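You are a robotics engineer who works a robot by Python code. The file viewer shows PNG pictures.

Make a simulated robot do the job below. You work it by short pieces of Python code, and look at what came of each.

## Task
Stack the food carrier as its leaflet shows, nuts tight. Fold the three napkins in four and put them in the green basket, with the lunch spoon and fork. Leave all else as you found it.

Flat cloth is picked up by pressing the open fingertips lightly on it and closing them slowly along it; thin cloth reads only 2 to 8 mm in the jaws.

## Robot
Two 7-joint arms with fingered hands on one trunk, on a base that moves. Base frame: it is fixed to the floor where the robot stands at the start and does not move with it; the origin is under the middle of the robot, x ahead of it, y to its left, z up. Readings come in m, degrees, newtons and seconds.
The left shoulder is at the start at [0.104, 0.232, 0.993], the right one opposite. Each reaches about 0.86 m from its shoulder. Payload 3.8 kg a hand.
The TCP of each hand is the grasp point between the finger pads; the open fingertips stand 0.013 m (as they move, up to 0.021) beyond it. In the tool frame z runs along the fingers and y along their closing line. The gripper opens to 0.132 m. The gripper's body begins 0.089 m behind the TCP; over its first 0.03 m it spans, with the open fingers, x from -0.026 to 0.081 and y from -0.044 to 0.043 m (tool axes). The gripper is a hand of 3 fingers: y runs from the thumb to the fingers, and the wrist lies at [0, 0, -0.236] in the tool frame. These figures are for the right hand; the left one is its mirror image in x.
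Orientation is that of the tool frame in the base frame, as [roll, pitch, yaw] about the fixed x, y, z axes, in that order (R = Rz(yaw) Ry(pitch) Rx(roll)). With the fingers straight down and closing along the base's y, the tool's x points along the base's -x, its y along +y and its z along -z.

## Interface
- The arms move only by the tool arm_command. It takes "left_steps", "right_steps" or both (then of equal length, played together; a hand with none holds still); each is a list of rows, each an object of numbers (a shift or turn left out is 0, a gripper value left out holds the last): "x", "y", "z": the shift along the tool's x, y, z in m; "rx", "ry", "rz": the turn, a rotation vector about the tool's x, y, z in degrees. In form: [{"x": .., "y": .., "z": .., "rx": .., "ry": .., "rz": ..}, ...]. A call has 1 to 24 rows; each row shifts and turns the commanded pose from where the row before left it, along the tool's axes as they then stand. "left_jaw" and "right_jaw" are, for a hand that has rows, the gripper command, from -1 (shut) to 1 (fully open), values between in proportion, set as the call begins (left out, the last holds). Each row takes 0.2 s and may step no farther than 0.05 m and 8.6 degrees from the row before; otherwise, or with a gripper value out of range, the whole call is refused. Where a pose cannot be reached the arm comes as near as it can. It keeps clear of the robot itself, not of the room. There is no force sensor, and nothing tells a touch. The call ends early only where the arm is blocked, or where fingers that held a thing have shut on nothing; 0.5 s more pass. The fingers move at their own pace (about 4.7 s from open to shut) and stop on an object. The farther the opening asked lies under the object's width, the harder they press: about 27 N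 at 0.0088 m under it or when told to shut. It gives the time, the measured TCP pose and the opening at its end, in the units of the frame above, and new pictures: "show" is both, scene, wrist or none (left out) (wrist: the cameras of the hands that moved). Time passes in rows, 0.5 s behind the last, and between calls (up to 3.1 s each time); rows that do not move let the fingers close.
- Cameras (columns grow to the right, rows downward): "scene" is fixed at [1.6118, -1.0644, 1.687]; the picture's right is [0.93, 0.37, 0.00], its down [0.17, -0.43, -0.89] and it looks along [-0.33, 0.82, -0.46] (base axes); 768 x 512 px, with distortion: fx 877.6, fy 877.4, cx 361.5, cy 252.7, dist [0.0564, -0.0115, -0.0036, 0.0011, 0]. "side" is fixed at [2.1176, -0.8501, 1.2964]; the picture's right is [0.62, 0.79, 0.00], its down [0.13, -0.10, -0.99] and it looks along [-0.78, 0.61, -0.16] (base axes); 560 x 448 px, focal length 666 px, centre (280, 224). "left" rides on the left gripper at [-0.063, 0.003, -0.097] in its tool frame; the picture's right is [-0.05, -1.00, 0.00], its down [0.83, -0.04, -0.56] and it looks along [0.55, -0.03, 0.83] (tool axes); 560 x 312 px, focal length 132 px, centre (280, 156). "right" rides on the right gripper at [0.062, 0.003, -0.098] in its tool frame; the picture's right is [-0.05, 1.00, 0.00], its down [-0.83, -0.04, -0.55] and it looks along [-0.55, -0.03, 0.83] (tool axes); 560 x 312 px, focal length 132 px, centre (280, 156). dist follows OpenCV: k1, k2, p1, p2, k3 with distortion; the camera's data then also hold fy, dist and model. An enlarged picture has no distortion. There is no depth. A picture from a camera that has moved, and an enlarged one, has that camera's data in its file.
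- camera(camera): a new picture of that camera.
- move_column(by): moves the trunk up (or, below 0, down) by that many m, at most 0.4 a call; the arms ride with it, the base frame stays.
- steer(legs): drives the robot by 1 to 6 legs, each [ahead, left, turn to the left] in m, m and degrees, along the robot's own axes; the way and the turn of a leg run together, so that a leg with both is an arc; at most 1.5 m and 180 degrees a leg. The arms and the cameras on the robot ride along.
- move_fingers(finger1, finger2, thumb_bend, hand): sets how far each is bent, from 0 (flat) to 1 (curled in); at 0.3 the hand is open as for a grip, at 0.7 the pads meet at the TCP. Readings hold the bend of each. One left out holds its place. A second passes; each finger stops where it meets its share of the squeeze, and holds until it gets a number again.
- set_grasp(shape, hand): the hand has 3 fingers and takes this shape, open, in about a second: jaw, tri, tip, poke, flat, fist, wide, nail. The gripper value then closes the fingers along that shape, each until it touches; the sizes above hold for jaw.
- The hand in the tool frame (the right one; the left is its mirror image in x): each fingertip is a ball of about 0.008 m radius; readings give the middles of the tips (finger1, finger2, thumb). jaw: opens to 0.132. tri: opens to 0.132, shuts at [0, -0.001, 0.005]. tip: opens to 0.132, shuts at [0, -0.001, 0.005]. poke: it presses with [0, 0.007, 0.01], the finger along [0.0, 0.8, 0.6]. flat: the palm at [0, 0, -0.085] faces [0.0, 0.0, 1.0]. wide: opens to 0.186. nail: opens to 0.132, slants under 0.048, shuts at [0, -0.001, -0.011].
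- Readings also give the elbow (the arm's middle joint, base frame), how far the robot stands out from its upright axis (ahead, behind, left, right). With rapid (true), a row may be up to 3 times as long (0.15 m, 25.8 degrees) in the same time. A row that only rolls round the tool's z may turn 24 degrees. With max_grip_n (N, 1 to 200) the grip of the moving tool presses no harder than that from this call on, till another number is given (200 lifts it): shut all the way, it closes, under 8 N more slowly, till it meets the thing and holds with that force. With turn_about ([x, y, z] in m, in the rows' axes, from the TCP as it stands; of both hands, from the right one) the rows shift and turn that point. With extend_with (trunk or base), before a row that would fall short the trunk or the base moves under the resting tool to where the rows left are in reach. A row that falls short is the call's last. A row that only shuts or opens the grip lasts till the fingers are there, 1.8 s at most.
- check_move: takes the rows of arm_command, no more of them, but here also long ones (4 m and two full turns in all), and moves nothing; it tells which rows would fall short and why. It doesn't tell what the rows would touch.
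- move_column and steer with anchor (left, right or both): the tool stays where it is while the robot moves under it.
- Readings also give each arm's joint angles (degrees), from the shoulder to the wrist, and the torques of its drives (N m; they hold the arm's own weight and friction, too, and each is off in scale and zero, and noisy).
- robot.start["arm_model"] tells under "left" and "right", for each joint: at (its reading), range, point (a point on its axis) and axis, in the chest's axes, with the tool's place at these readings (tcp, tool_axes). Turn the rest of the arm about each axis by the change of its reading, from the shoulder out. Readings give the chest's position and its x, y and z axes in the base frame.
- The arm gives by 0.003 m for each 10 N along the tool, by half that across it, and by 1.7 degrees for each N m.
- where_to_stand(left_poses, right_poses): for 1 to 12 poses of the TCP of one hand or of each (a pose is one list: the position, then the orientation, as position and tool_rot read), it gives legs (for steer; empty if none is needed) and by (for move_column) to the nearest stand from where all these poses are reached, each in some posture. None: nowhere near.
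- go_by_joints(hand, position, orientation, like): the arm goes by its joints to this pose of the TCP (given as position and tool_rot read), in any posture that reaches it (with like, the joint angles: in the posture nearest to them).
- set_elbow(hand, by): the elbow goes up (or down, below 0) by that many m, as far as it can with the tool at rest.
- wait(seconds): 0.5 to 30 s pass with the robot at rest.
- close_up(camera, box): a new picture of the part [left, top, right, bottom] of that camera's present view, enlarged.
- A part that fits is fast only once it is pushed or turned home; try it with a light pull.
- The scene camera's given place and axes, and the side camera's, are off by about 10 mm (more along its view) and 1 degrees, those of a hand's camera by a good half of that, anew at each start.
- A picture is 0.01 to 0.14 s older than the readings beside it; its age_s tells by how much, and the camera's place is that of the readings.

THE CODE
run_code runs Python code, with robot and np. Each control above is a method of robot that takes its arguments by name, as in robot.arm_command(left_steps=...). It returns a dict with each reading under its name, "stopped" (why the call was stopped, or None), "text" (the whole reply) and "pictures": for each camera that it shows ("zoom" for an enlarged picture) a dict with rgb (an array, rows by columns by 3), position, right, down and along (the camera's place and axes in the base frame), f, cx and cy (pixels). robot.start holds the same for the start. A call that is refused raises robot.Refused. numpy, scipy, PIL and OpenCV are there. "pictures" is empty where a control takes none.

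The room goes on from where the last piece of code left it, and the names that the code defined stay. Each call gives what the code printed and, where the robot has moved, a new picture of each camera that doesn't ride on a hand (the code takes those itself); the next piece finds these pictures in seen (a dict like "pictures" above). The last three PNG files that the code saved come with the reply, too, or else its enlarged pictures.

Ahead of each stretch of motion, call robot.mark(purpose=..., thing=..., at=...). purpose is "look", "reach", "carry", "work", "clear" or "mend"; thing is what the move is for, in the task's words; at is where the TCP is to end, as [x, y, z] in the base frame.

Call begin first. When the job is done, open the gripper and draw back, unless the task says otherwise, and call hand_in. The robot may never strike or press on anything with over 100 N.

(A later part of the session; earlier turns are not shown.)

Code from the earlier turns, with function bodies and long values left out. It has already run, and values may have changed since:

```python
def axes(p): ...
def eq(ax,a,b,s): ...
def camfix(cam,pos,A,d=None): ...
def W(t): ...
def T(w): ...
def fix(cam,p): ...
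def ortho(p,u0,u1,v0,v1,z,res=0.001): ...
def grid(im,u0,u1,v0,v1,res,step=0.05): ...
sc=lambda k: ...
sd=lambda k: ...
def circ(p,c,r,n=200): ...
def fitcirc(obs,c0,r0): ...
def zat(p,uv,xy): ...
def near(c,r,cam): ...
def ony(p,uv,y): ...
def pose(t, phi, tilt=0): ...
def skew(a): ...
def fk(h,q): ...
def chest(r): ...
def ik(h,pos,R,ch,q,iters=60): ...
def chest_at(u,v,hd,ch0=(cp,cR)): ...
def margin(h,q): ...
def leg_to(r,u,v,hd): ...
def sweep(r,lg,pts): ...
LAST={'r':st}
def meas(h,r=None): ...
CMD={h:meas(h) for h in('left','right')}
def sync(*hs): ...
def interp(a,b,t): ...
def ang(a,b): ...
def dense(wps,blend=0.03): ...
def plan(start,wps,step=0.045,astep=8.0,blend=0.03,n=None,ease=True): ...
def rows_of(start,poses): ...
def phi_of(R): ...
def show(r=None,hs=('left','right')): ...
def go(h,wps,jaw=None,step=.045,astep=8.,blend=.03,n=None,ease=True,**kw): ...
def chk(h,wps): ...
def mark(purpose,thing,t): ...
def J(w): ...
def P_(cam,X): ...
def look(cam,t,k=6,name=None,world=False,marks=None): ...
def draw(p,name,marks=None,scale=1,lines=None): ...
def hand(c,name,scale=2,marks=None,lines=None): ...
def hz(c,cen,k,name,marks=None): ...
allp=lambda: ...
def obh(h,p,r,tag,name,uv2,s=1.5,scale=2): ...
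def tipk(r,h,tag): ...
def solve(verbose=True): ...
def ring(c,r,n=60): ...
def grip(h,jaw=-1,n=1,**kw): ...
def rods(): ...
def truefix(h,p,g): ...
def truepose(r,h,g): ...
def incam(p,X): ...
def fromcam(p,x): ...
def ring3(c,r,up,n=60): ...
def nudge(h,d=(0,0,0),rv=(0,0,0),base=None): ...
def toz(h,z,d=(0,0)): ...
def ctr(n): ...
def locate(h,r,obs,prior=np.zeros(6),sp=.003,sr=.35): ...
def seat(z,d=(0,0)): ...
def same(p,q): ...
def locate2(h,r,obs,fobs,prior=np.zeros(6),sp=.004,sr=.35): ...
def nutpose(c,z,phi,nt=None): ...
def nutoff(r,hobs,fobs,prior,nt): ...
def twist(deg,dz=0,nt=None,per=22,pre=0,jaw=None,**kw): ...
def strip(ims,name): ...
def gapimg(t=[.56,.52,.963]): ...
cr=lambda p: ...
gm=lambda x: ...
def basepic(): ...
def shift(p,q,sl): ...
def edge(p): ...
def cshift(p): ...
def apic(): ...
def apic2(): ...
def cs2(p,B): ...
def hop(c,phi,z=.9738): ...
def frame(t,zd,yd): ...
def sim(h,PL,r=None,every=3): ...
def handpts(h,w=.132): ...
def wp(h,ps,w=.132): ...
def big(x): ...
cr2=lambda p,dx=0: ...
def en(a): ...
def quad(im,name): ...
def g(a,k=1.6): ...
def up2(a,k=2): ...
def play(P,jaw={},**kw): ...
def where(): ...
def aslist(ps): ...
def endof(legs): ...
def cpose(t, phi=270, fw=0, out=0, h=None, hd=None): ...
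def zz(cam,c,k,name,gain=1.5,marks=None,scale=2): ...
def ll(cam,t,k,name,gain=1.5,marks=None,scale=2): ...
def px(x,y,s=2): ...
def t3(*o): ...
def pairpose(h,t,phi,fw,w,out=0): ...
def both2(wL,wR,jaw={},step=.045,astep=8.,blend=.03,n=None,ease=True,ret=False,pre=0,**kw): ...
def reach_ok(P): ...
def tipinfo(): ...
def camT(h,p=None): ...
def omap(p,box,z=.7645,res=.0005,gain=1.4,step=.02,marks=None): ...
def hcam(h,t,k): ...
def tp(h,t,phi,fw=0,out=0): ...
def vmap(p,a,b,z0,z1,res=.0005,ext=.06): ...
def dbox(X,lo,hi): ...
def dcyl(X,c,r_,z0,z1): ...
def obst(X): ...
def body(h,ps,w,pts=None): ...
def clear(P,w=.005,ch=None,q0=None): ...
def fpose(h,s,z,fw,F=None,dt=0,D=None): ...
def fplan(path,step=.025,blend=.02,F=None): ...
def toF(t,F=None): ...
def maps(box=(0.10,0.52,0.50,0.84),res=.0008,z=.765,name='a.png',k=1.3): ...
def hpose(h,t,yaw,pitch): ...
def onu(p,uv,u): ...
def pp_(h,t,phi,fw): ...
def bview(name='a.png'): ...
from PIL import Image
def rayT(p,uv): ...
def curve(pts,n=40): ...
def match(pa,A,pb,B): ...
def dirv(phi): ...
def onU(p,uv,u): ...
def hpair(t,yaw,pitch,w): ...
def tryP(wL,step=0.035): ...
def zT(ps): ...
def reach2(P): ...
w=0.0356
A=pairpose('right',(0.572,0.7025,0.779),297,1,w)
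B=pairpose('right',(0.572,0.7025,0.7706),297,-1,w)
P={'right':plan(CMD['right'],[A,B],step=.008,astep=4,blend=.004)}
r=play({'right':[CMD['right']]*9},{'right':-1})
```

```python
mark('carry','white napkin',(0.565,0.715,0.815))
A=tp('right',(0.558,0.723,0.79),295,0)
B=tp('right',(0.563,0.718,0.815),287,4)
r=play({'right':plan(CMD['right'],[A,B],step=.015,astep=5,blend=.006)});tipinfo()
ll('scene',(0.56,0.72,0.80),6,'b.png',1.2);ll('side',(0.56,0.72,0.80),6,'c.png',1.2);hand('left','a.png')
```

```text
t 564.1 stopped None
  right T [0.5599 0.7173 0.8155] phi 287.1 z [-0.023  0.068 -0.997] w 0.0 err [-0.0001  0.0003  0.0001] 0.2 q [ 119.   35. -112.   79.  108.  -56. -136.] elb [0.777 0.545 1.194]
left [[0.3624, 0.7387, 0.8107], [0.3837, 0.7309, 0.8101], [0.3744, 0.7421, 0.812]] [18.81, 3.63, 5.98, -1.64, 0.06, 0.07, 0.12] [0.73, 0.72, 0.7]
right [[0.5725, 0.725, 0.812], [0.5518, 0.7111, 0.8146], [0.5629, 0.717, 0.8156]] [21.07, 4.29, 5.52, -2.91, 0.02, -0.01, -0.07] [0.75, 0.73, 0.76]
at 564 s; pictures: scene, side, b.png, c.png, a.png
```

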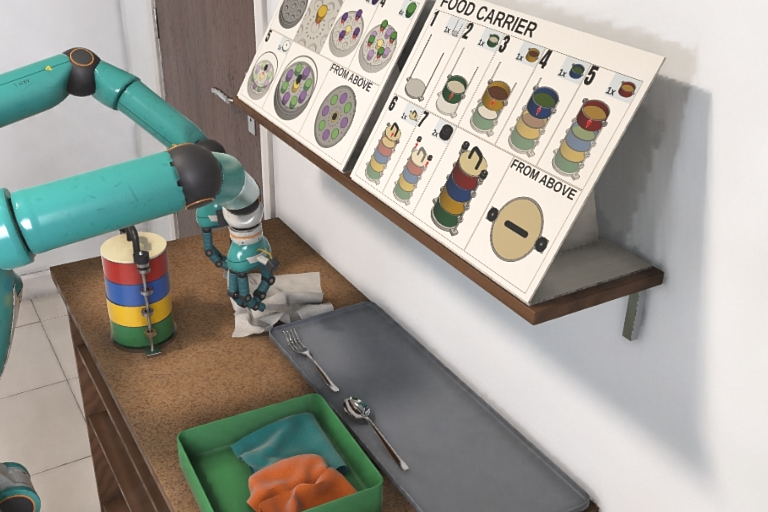

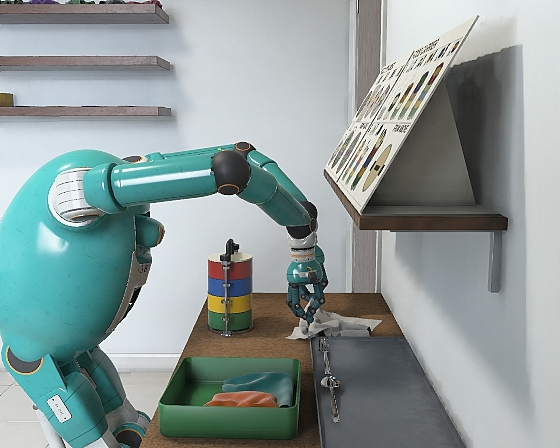

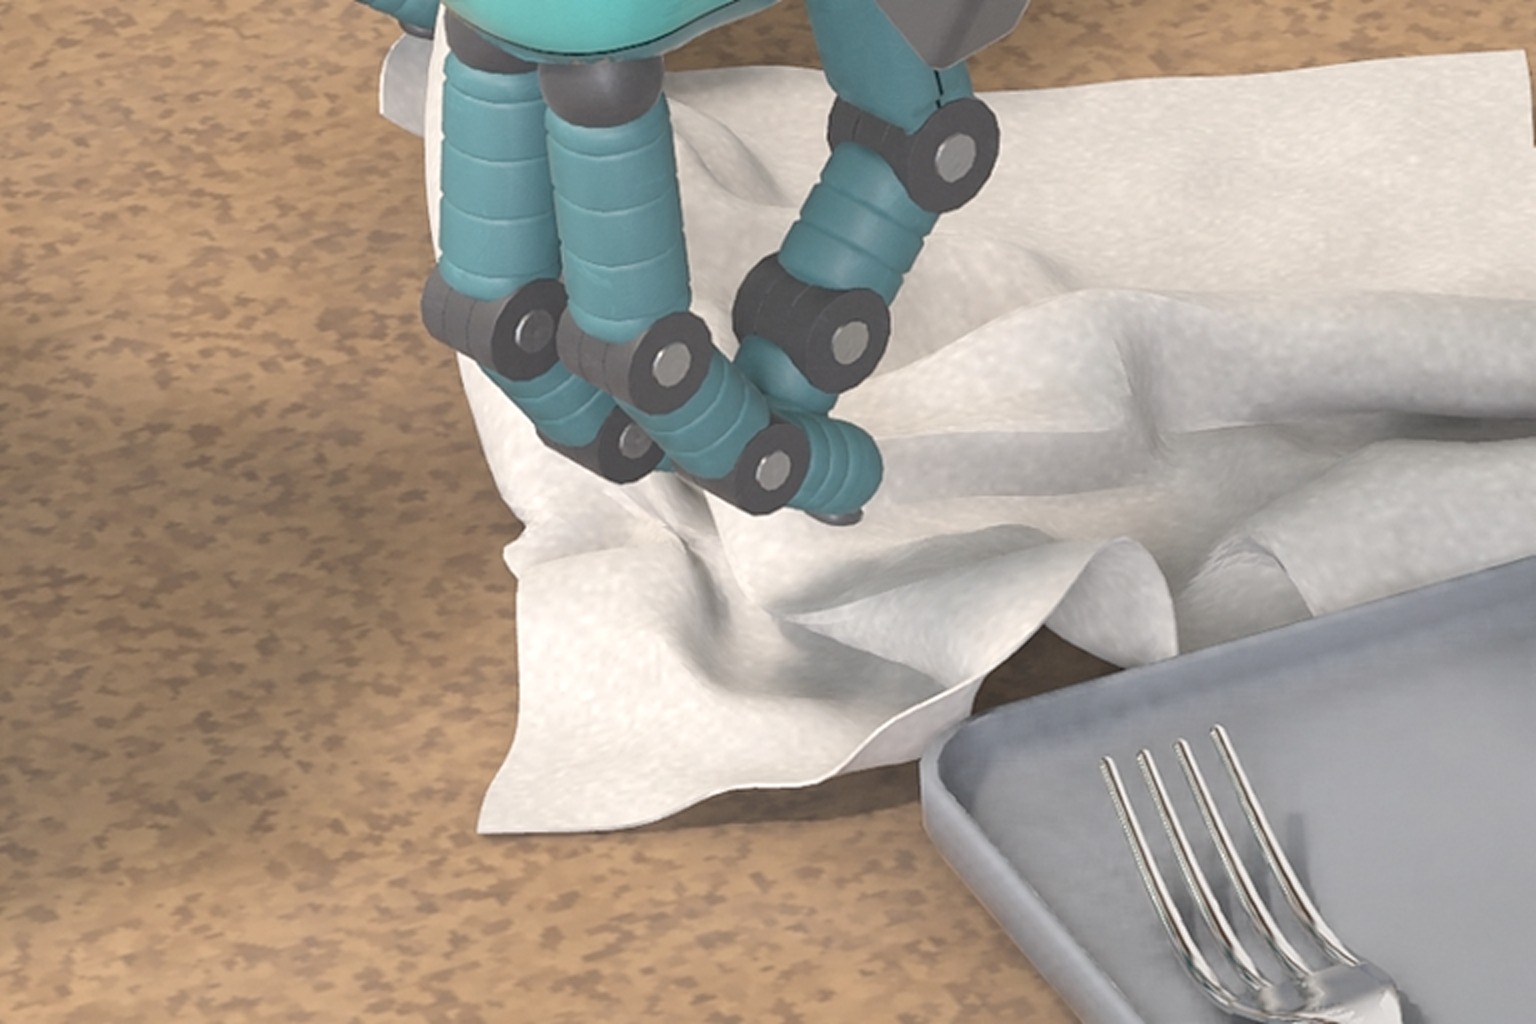

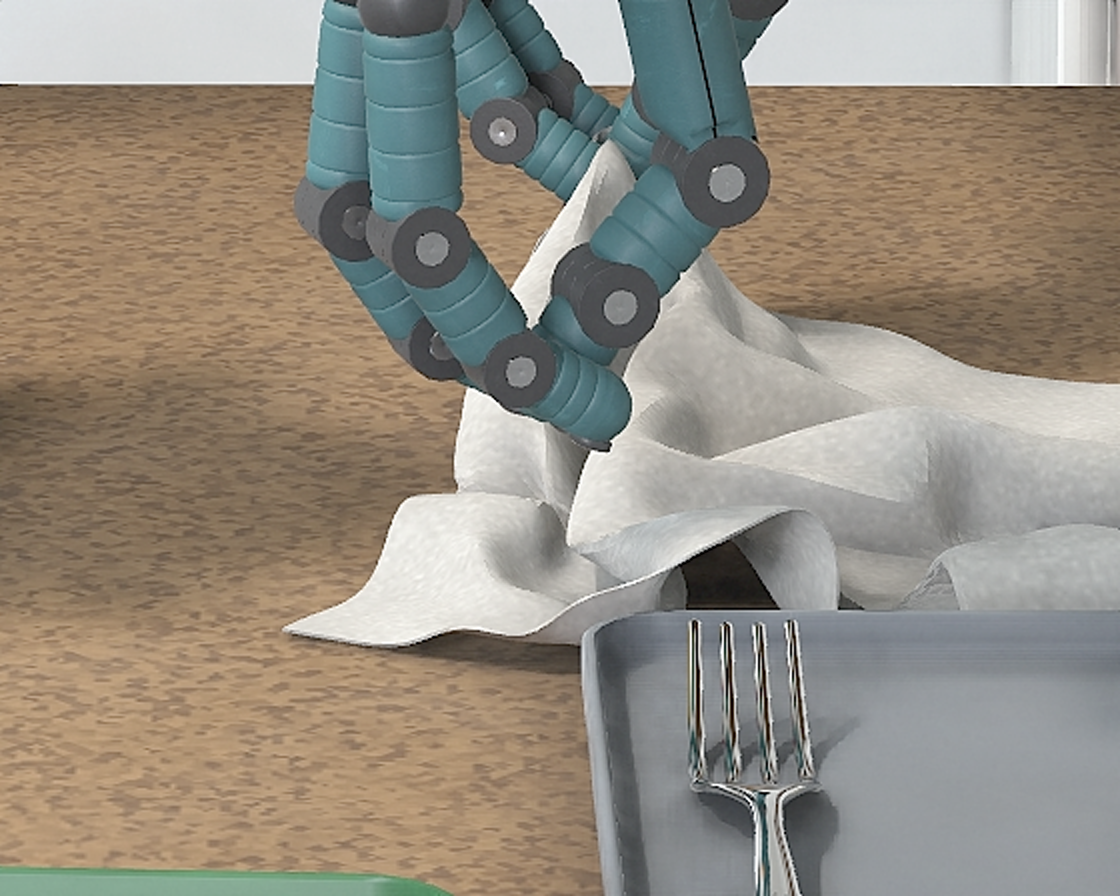

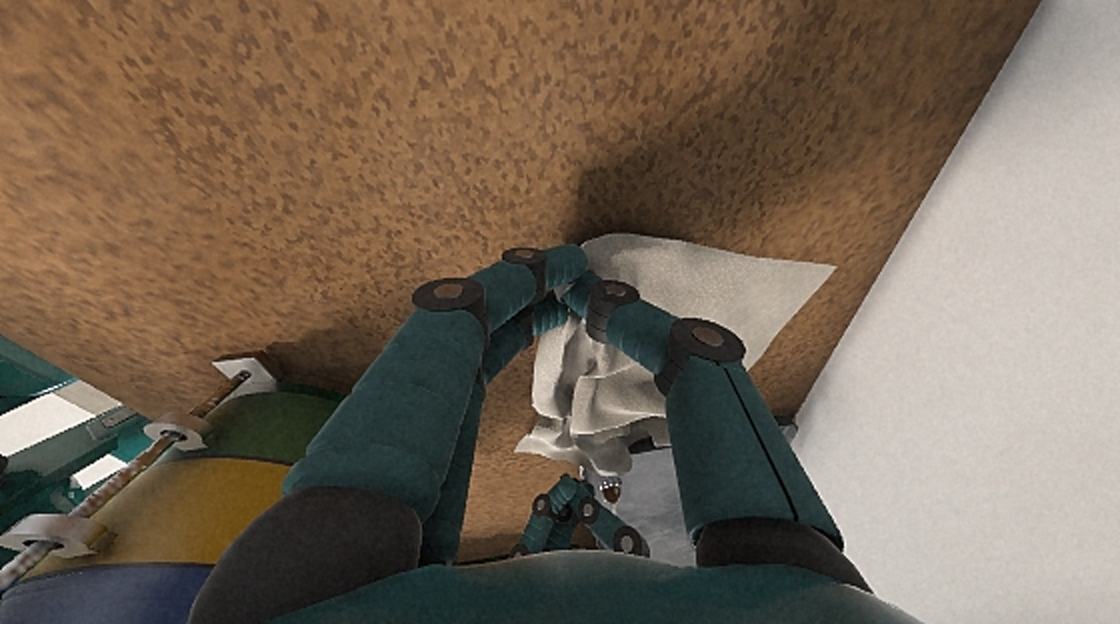

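```python
M=maps(box=(0.46,0.66,0.62,0.82),res=.0004,z=.768,name='a.png',k=1.0)
pr=ll('right',(0.55,0.72,0.77),3,'b.png',1.2)
pl=ll('left',(0.55,0.72,0.77),6,'c.png',1.2)
```

```text
at 564 s; pictures: a.png, b.png, c.png
```

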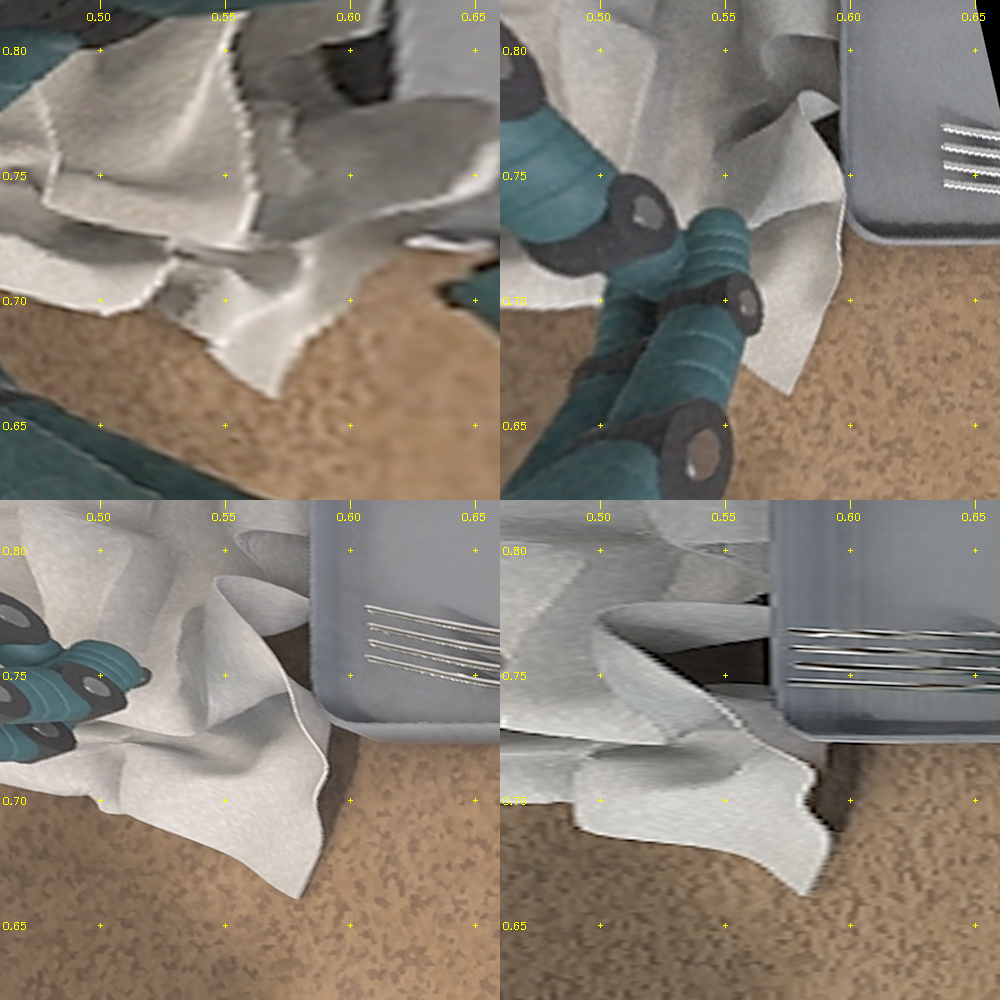

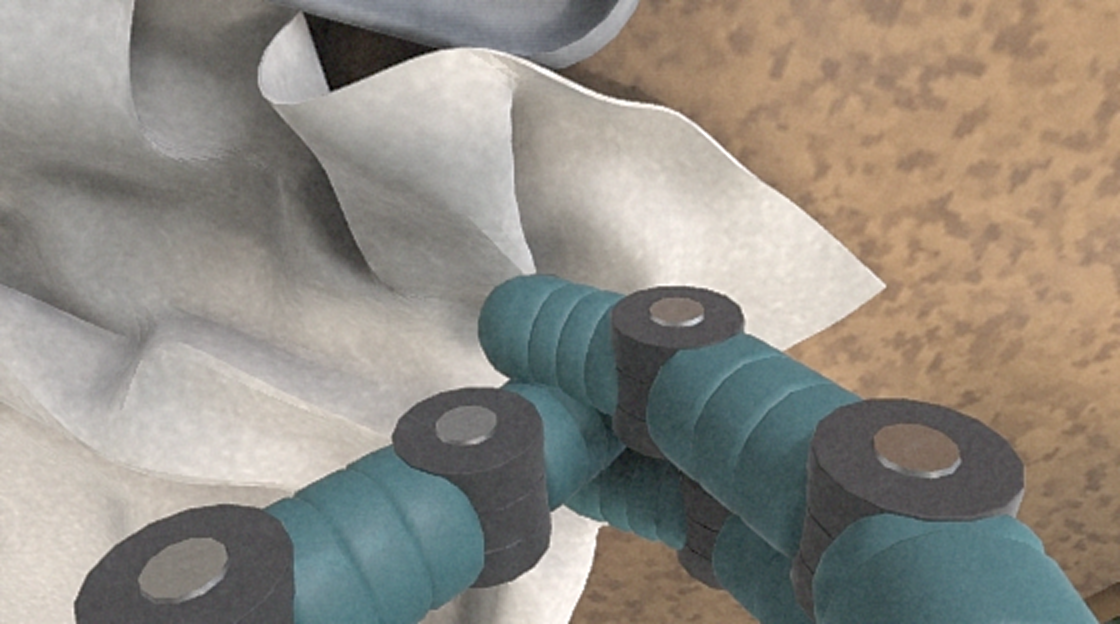

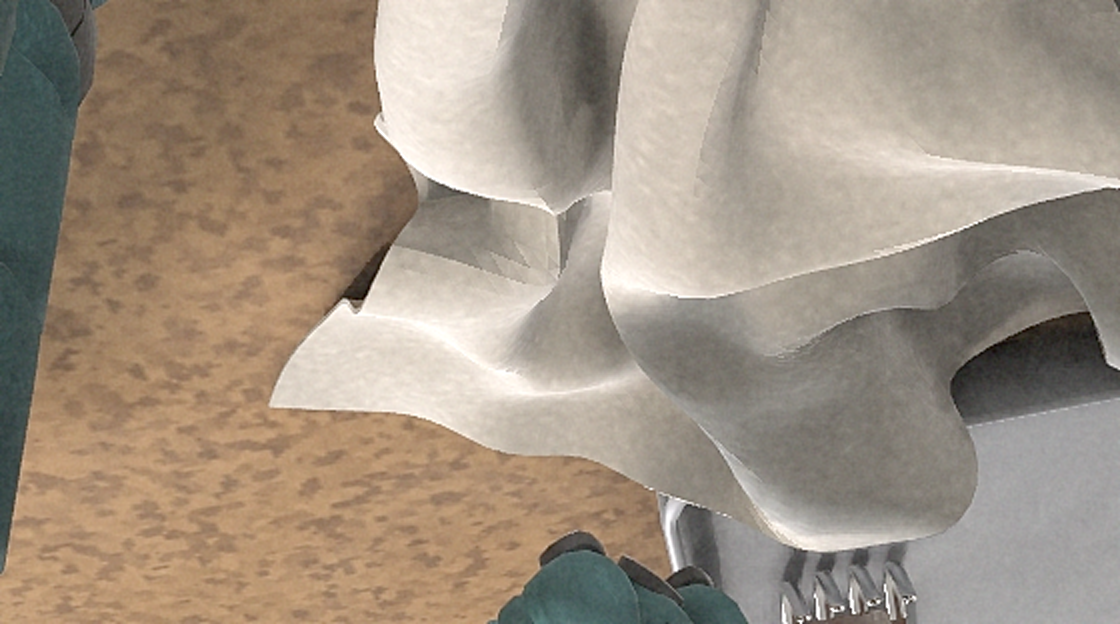

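```python
mark('mend','white napkin',(0.565,0.718,0.775))
w=0.041
A=pairpose('right',(0.5675,0.690,0.803),275,1,w)
B=pairpose('right',(0.5675,0.690,0.779),275,0,w)
P={'right':plan(CMD['right'],[A,B],step=.006,astep=4,blend=.006)}
print(len(P['right']))
r=play(P,{'right':J(w)});tipinfo();print(r['right_width'])
M=maps(box=(0.46,0.66,0.62,0.82),res=.0004,z=.768,name='a.png',k=1.0)
ll('side',(0.56,0.72,0.79),6,'c.png',1.2)
```

```text
8
t 566.8 stopped None
  right T [0.5618 0.7171 0.7855] phi 275.1 z [-0.004  0.001 -1.   ] w 0.0394 err [-0.0003 -0.0003  0.0011] 0.2 q [ 116.   31. -113.   72.  112.  -58. -129.] elb [0.762 0.55  1.169]
left [[0.3626, 0.7387, 0.8108], [0.3838, 0.7309, 0.8102], [0.3745, 0.7421, 0.8121]] [18.23, 4.08, 5.91, -1.81, 0.07, 0.1, 0.09] [0.73, 0.72, 0.7]
right [[0.5802, 0.6905, 0.7794], [0.5547, 0.6887, 0.7804], [0.5622, 0.7472, 0.781]] [22.56, 4.8, 4.91, -2.93, 0.03, -0.01, -0.04] [0.57, 0.58, 0.58]
0.0394
at 567 s; pictures: scene, side, a.png, c.png
```

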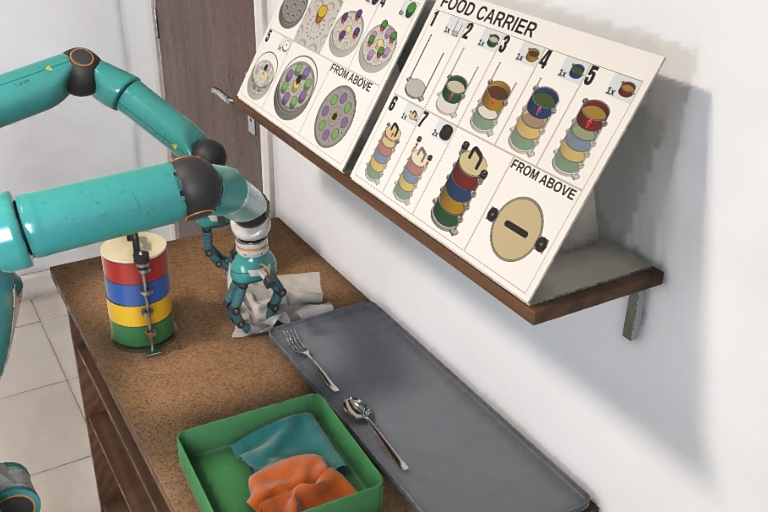

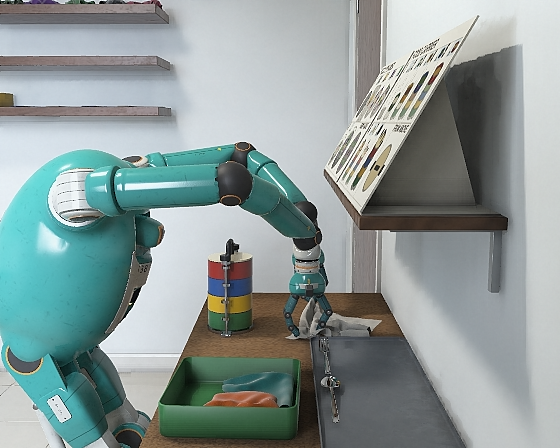

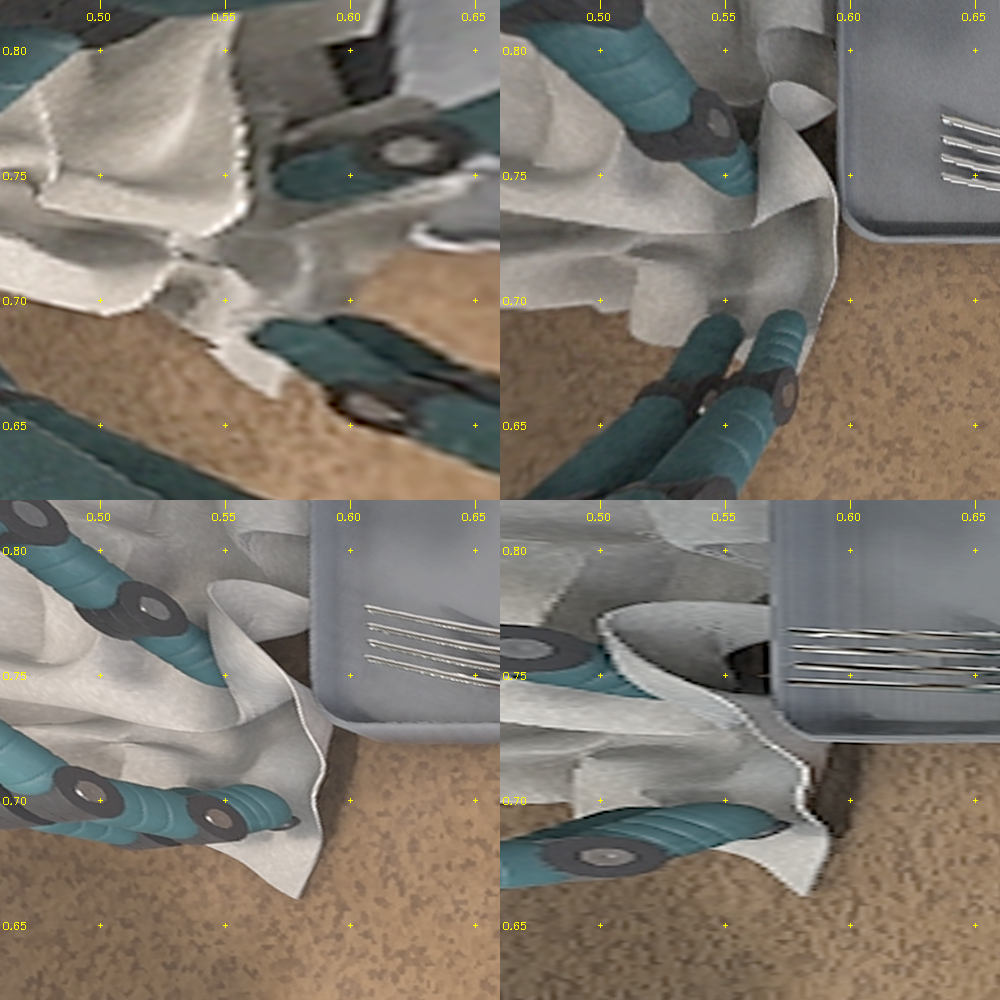

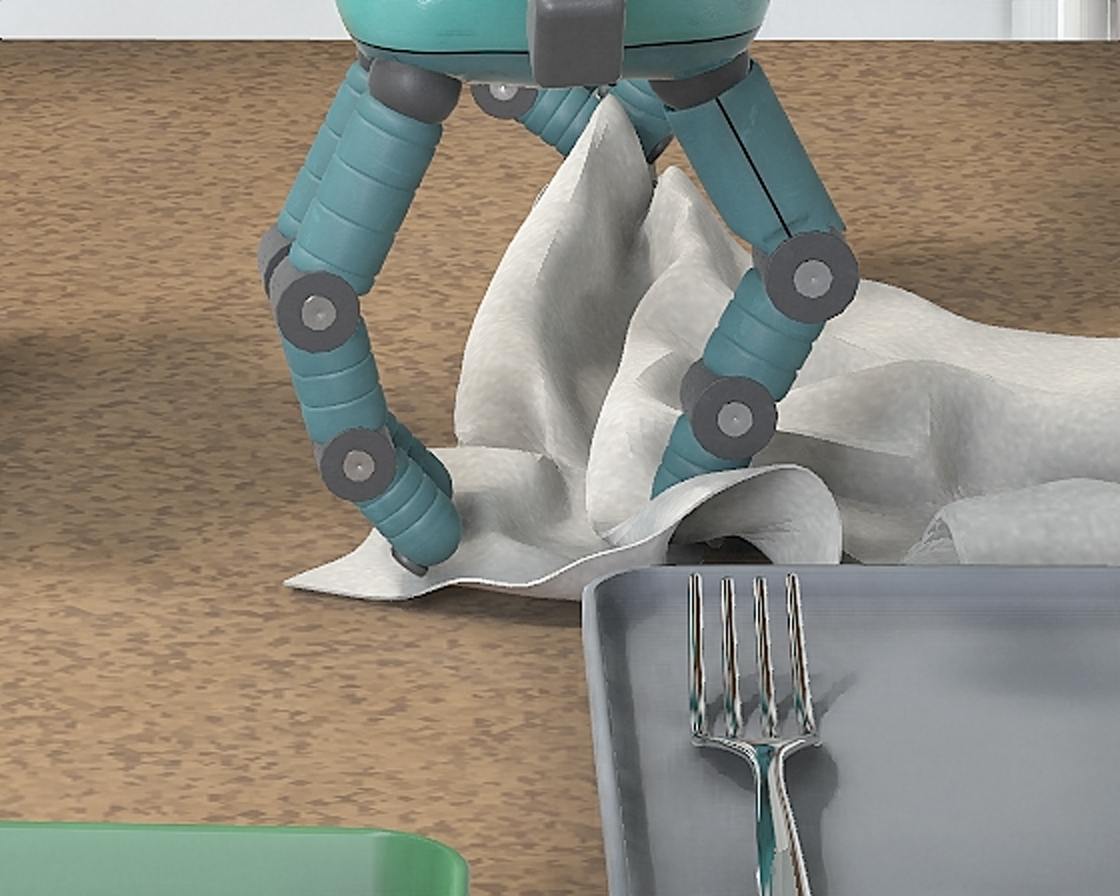

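```python
mark('reach','white napkin',(0.565,0.704,0.776))
w=0.041
B=pairpose('right',(0.5675,0.690,0.7708),275,-.5,w)
r=play({'right':plan(CMD['right'],[B],step=.005,astep=4)});tipinfo()
if LAST['ok']:
    d=W((dirv(275)[0],dirv(275)[1],0))-W((0,0,0))
    p0,R0=CMD['right']
    P={'right':[(p0+d*min(i+1,7)*.0021,R0) for i in range(10)]}
    r=play(P,{'right':-1});tipinfo();print(r['right_width'])
ll('scene',(0.56,0.71,0.78),6,'b.png',1.2);ll('side',(0.56,0.72,0.79),6,'c.png',1.2);ll('right',(0.565,0.705,0.775),3,'a.png',1.3)
```

```text
t 567.6 stopped None
  right T [0.5619 0.7176 0.7793] phi 275.1 z [-0.001 -0.007 -1.   ] w 0.04 err [-0.0001  0.0001  0.0033] 0.2 q [ 115.   30. -112.   70.  112.  -59. -130.] elb [0.76  0.551 1.162]
left [[0.3627, 0.7384, 0.8109], [0.3839, 0.7306, 0.8103], [0.3746, 0.7418, 0.8122]] [17.92, 3.39, 6.02, -1.88, 0.04, 0.06, 0.1] [0.73, 0.72, 0.7]
right [[0.5803, 0.6909, 0.7735], [0.5549, 0.6891, 0.7744], [0.5626, 0.7478, 0.7745]] [20.3, 3.85, 4.14, -1.82, 0.11, 0.18, 0.0] [0.57, 0.58, 0.58]
t 570.1 stopped None
  right T [0.5631 0.7028 0.7776] phi 275.1 z [ 0.001 -0.01  -1.   ] w 0.0043 err [-0.0002  0.      0.0016] 0.1 q [ 115.   32. -113.   75.  111.  -57. -127.] elb [0.766 0.549 1.168]
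left [[0.3626, 0.7386, 0.811], [0.3839, 0.7308, 0.8104], [0.3746, 0.742, 0.8123]] [18.68, 4.21, 5.98, -1.78, 0.07, 0.1, 0.08] [0.73, 0.72, 0.7]
right [[0.5773, 0.7132, 0.7774], [0.5533, 0.7106, 0.777], [0.5655, 0.7149, 0.7769]] [21.15, 4.61, 4.91, -2.97, 0.09, -0.02, -0.1] [0.78, 0.77, 0.65]
0.0043
at 570 s; pictures: scene, side, b.png, c.png, a.png
```

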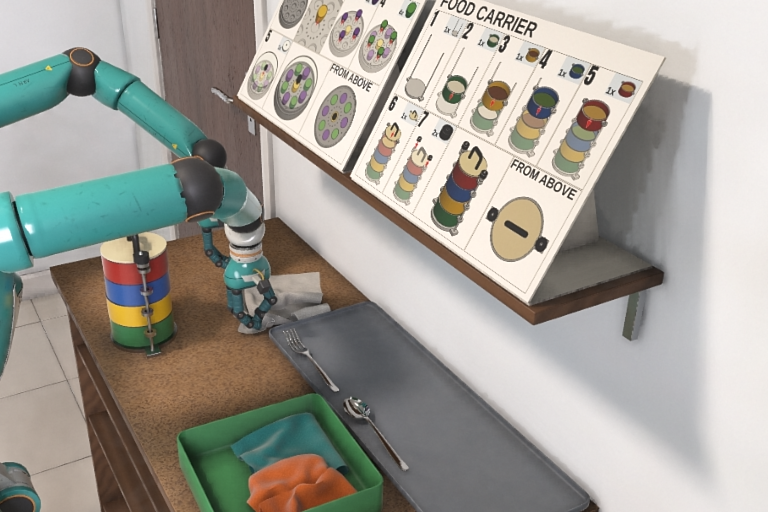

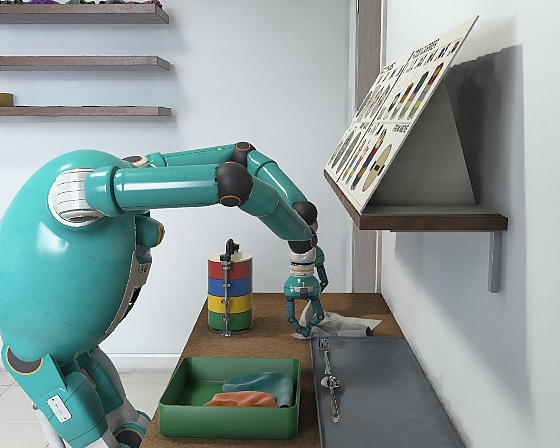

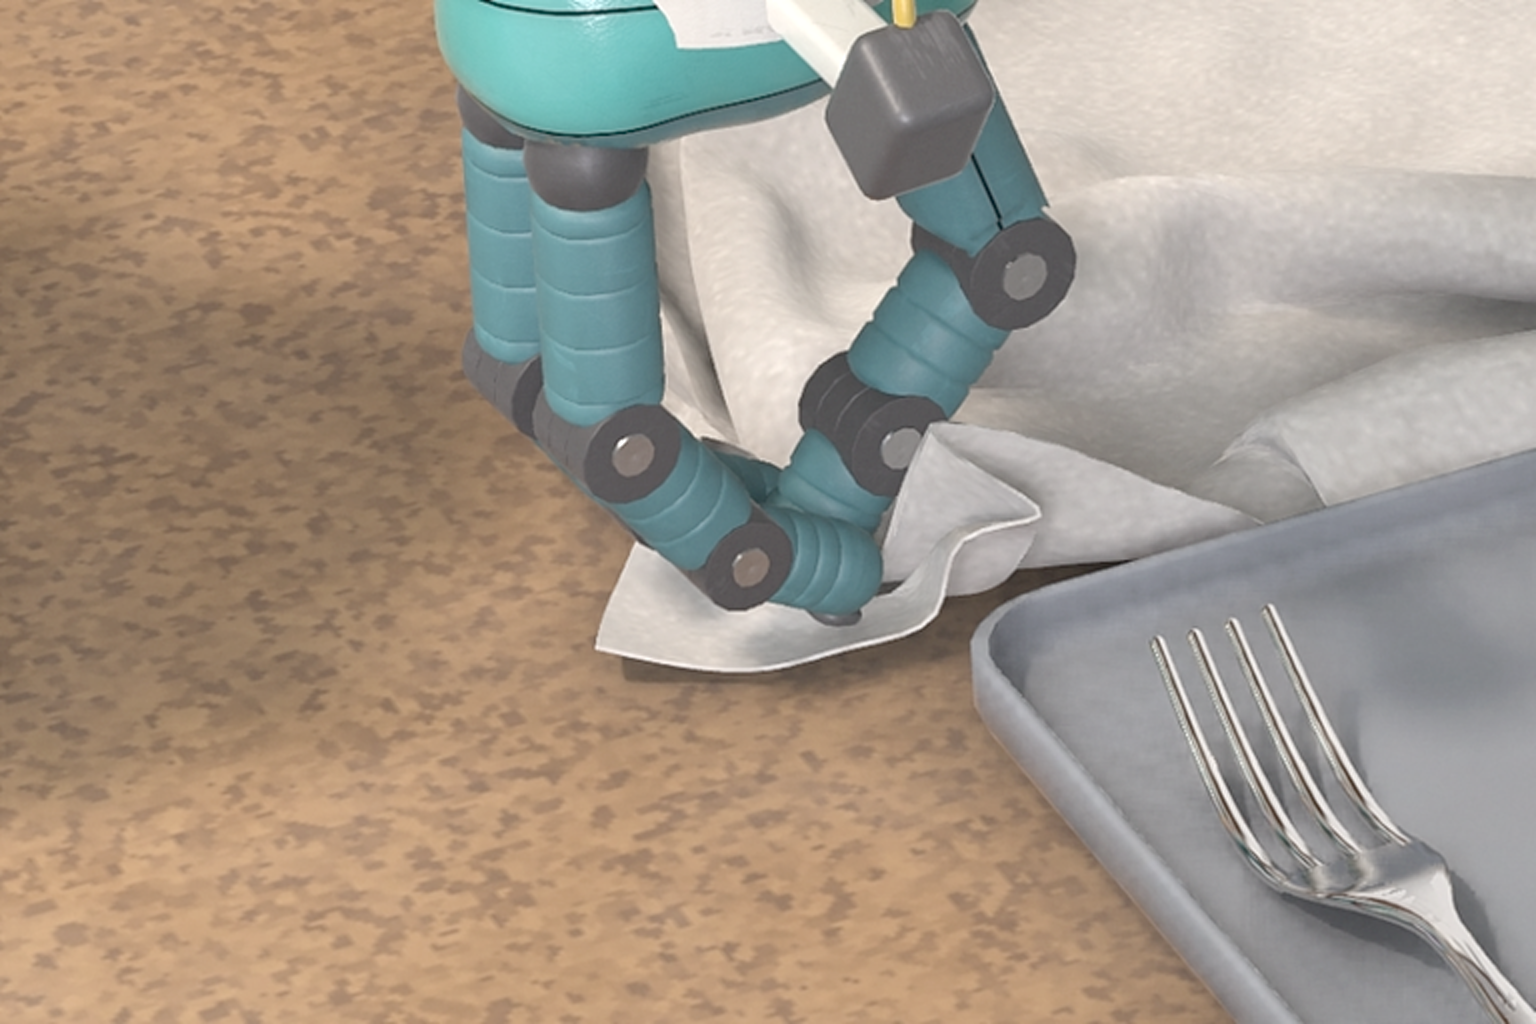

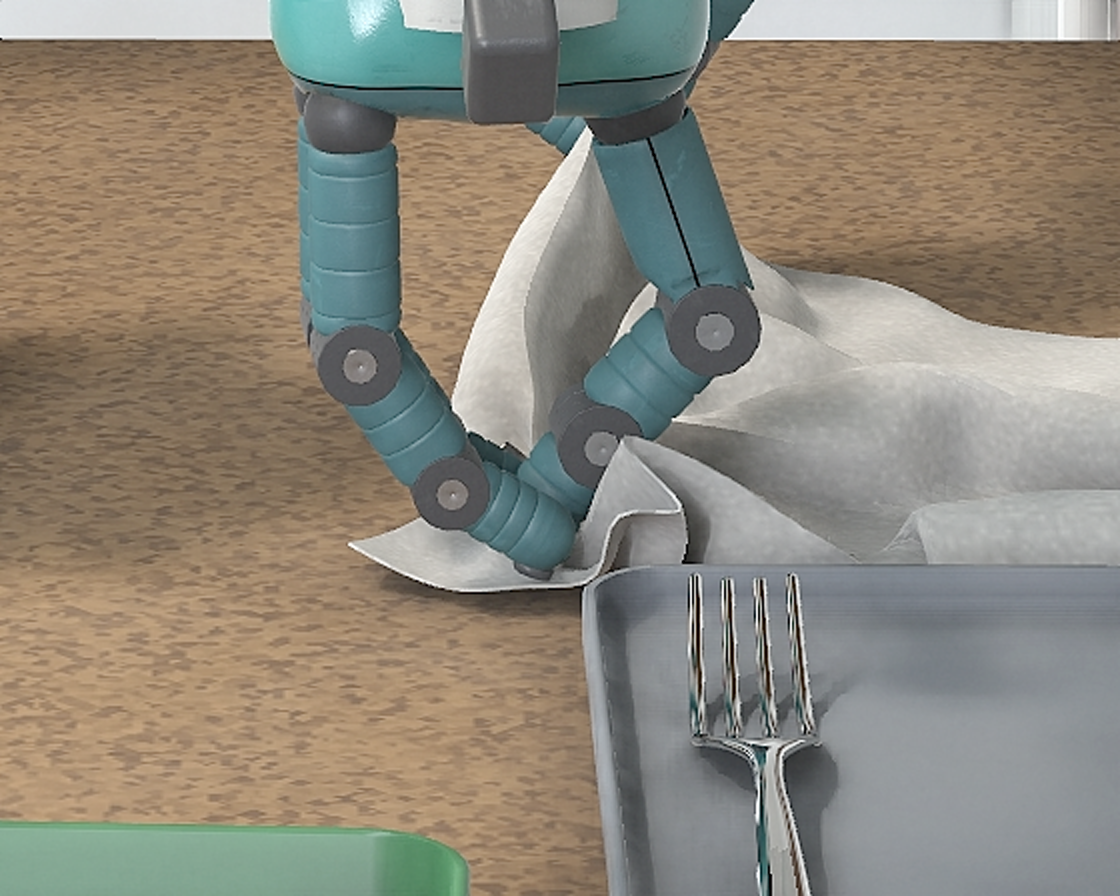

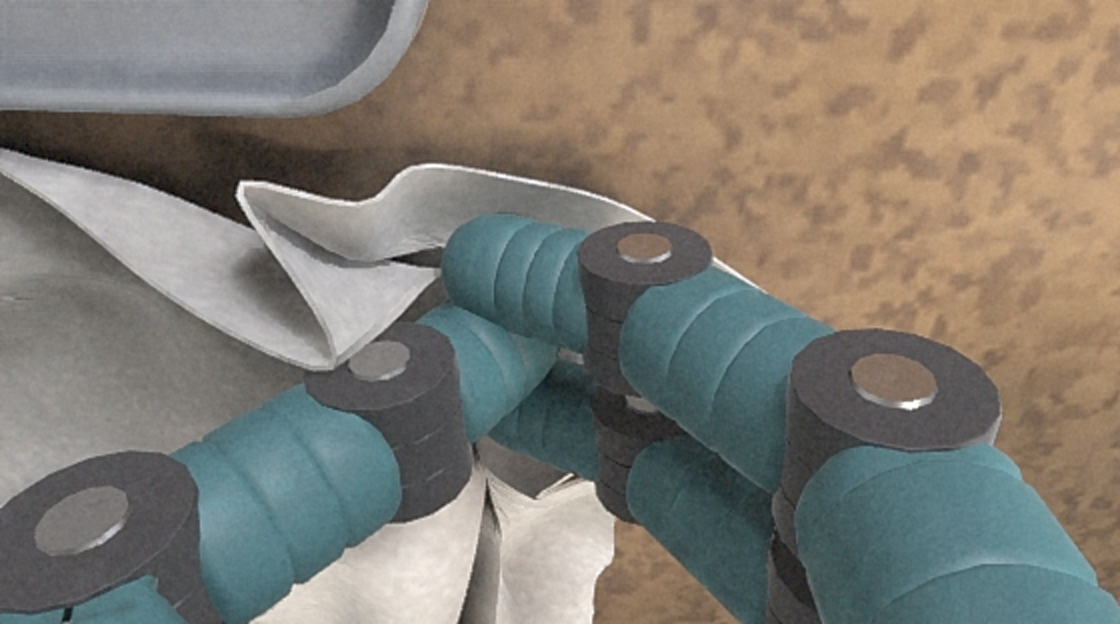

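```python
mark('carry','white napkin',(0.565,0.705,0.815))
A=tp('right',(0.565,0.704,0.79),275,1)
B=tp('right',(0.565,0.706,0.812),274,5)
r=play({'right':plan(CMD['right'],[A,B],step=.012,astep=5,blend=.006)});tipinfo()
ll('scene',(0.56,0.72,0.80),6,'b.png',1.2);ll('side',(0.56,0.72,0.80),6,'c.png',1.2);ll('left',(0.56,0.71,0.80),6,'a.png',1.3)
```

```text
t 571.9 stopped None
  right T [0.5619 0.7052 0.8142] phi 274.3 z [-0.005  0.089 -0.996] w 0.0016 err [-0.0001  0.0002  0.0018] 0.3 q [ 122.   35. -115.   84.  107.  -54. -119.] elb [0.775 0.543 1.207]
left [[0.3626, 0.7386, 0.8106], [0.3839, 0.7308, 0.81], [0.3746, 0.742, 0.8119]] [18.85, 4.11, 6.12, -1.83, 0.02, 0.09, 0.1] [0.73, 0.72, 0.7]
right [[0.5762, 0.7154, 0.8149], [0.5513, 0.7134, 0.8139], [0.5639, 0.7157, 0.8145]] [20.81, 4.61, 5.29, -3.38, 0.0, 0.0, -0.1] [0.77, 0.77, 0.66]
at 572 s; pictures: scene, side, b.png, c.png, a.png
```

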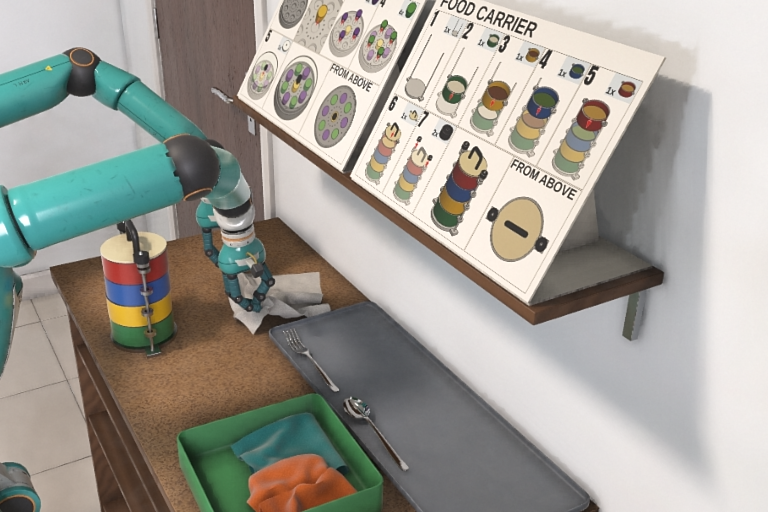

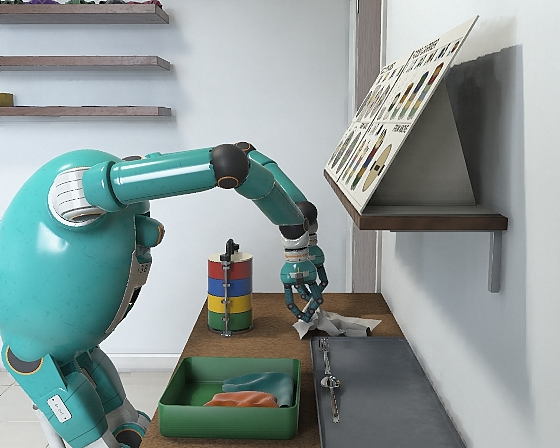

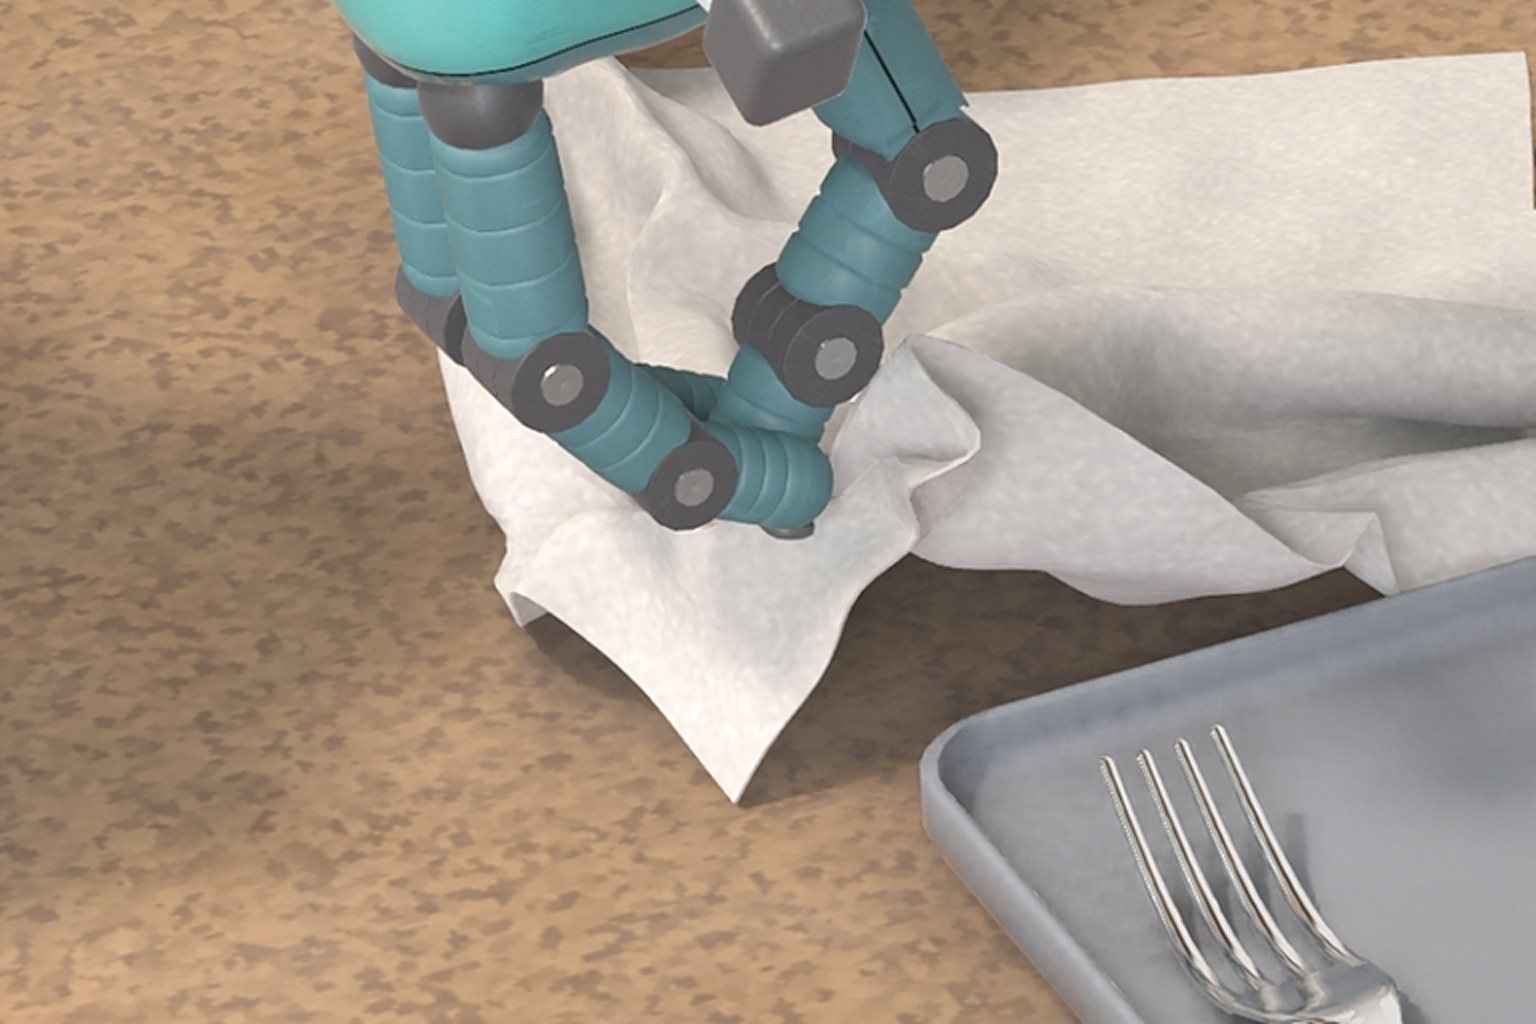

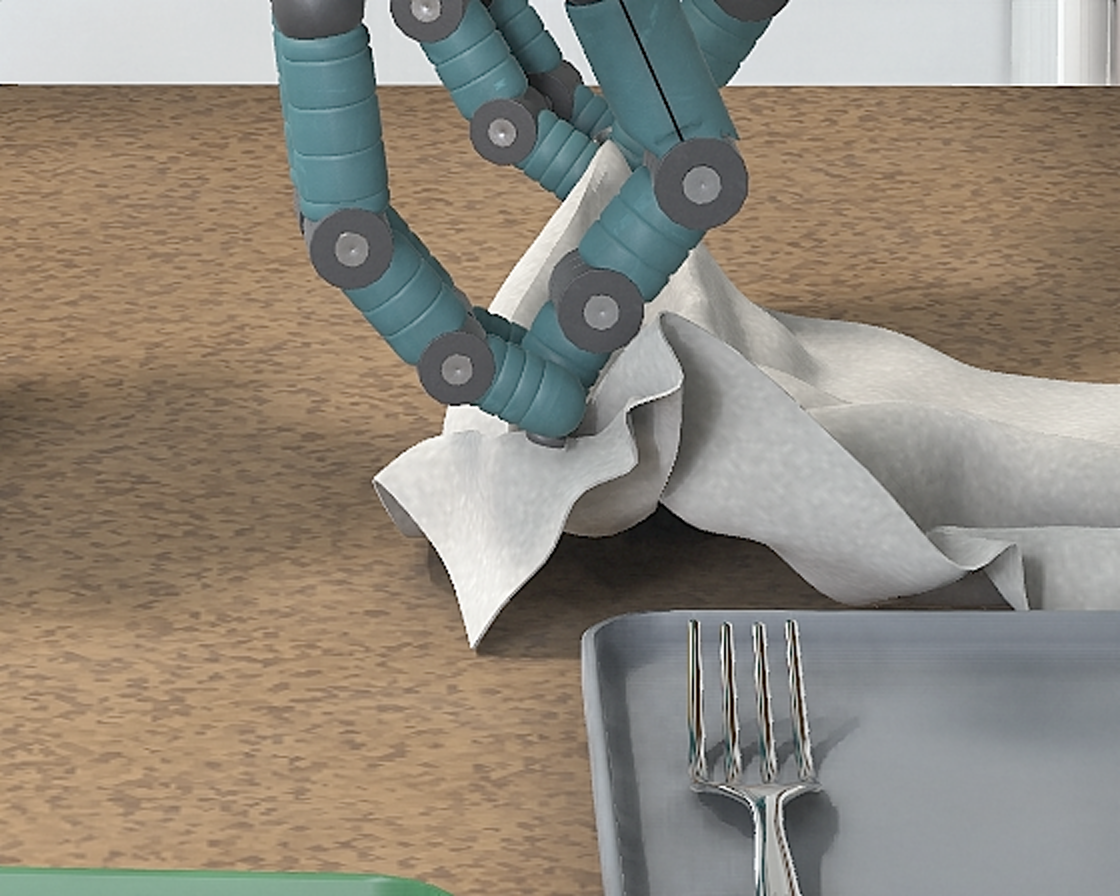

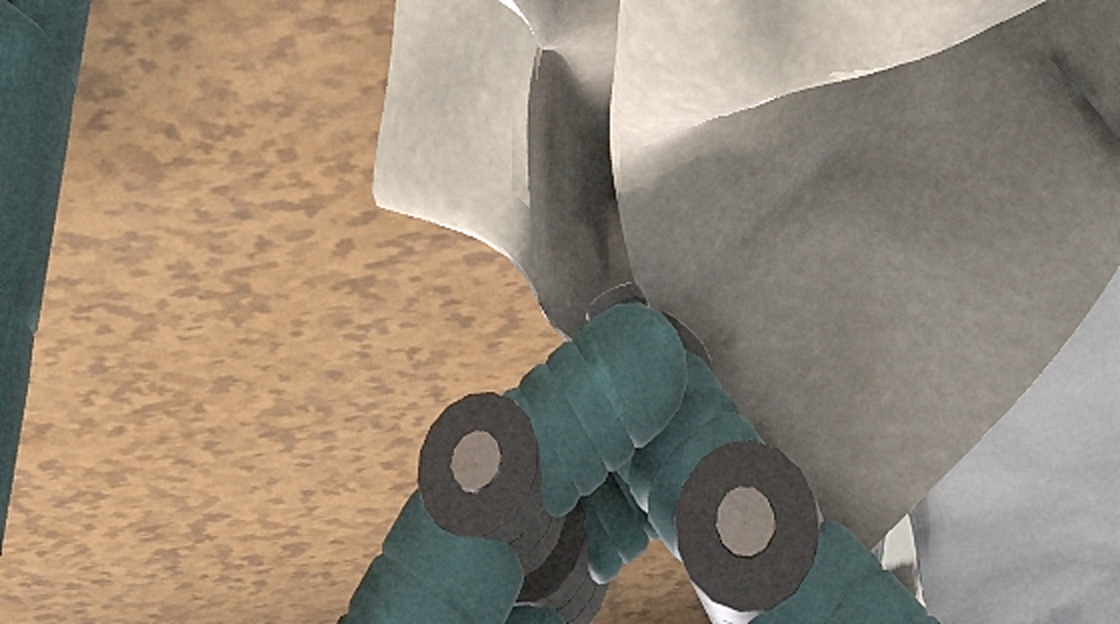

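```python
mark('carry','white napkin',(0.47,0.665,1.07))
wL=[tp('left',(.376,.718,.87),262,7),tp('left',(.378,.68,.96),266,8),tp('left',(.378,.667,1.06),268,9)]
wR=[tp('right',(.567,.703,.87),273,7),tp('right',(.568,.68,.96),271,8),tp('right',(.568,.667,1.06),270,9)]
P=both2(wL,wR,ret=True,step=.024,blend=.03);print(len(P['left']),reach2(P))
r=play(P);tipinfo()
ll('scene',(0.47,0.67,0.93),2.6,'b.png',1.2);ll('side',(0.47,0.67,0.93),2.5,'c.png',1.2)
a=hand('left','l.png');b=hand('right','r.png')
Image.fromarray(np.concatenate([np.array(Image.open('l.png')),np.array(Image.open('r.png'))],0)).save('a.png')
Image.open('b.png').save('b.png');Image.open('c.png').save('c.png')
```

```text
12 True
t 574.8 stopped None
  left T [0.3751 0.6735 1.0589] phi 268.2 z [ 0.003  0.151 -0.988] w 0.0 err [0.0011 0.0005 0.0004] 0.4 q [ 142.   64. -105.  100.  -66.   77.   58.] elb [0.135 0.46  1.321]
  right T [0.565  0.666  1.0617] phi 270.3 z [-0.004  0.153 -0.988] w 0.0011 err [ 0.     -0.      0.0013] 0.4 q [ 146.   49. -107.   94.  120.  -73. -116.] elb [0.817 0.474 1.342]
left [[0.3677, 0.6694, 1.0561], [0.39, 0.6654, 1.0553], [0.3789, 0.6747, 1.0577]] [14.66, 0.94, 6.37, -3.12, -0.03, 0.18, 0.11] [0.73, 0.72, 0.7]
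right [[0.5803, 0.6631, 1.0558], [0.5561, 0.6631, 1.0557], [0.568, 0.6787, 1.0594]] [18.53, 3.1, 5.53, -5.0, -0.02, 0.02, -0.11] [0.71, 0.71, 0.68]
at 576 s; pictures: scene, side, a.png, b.png, c.png
```

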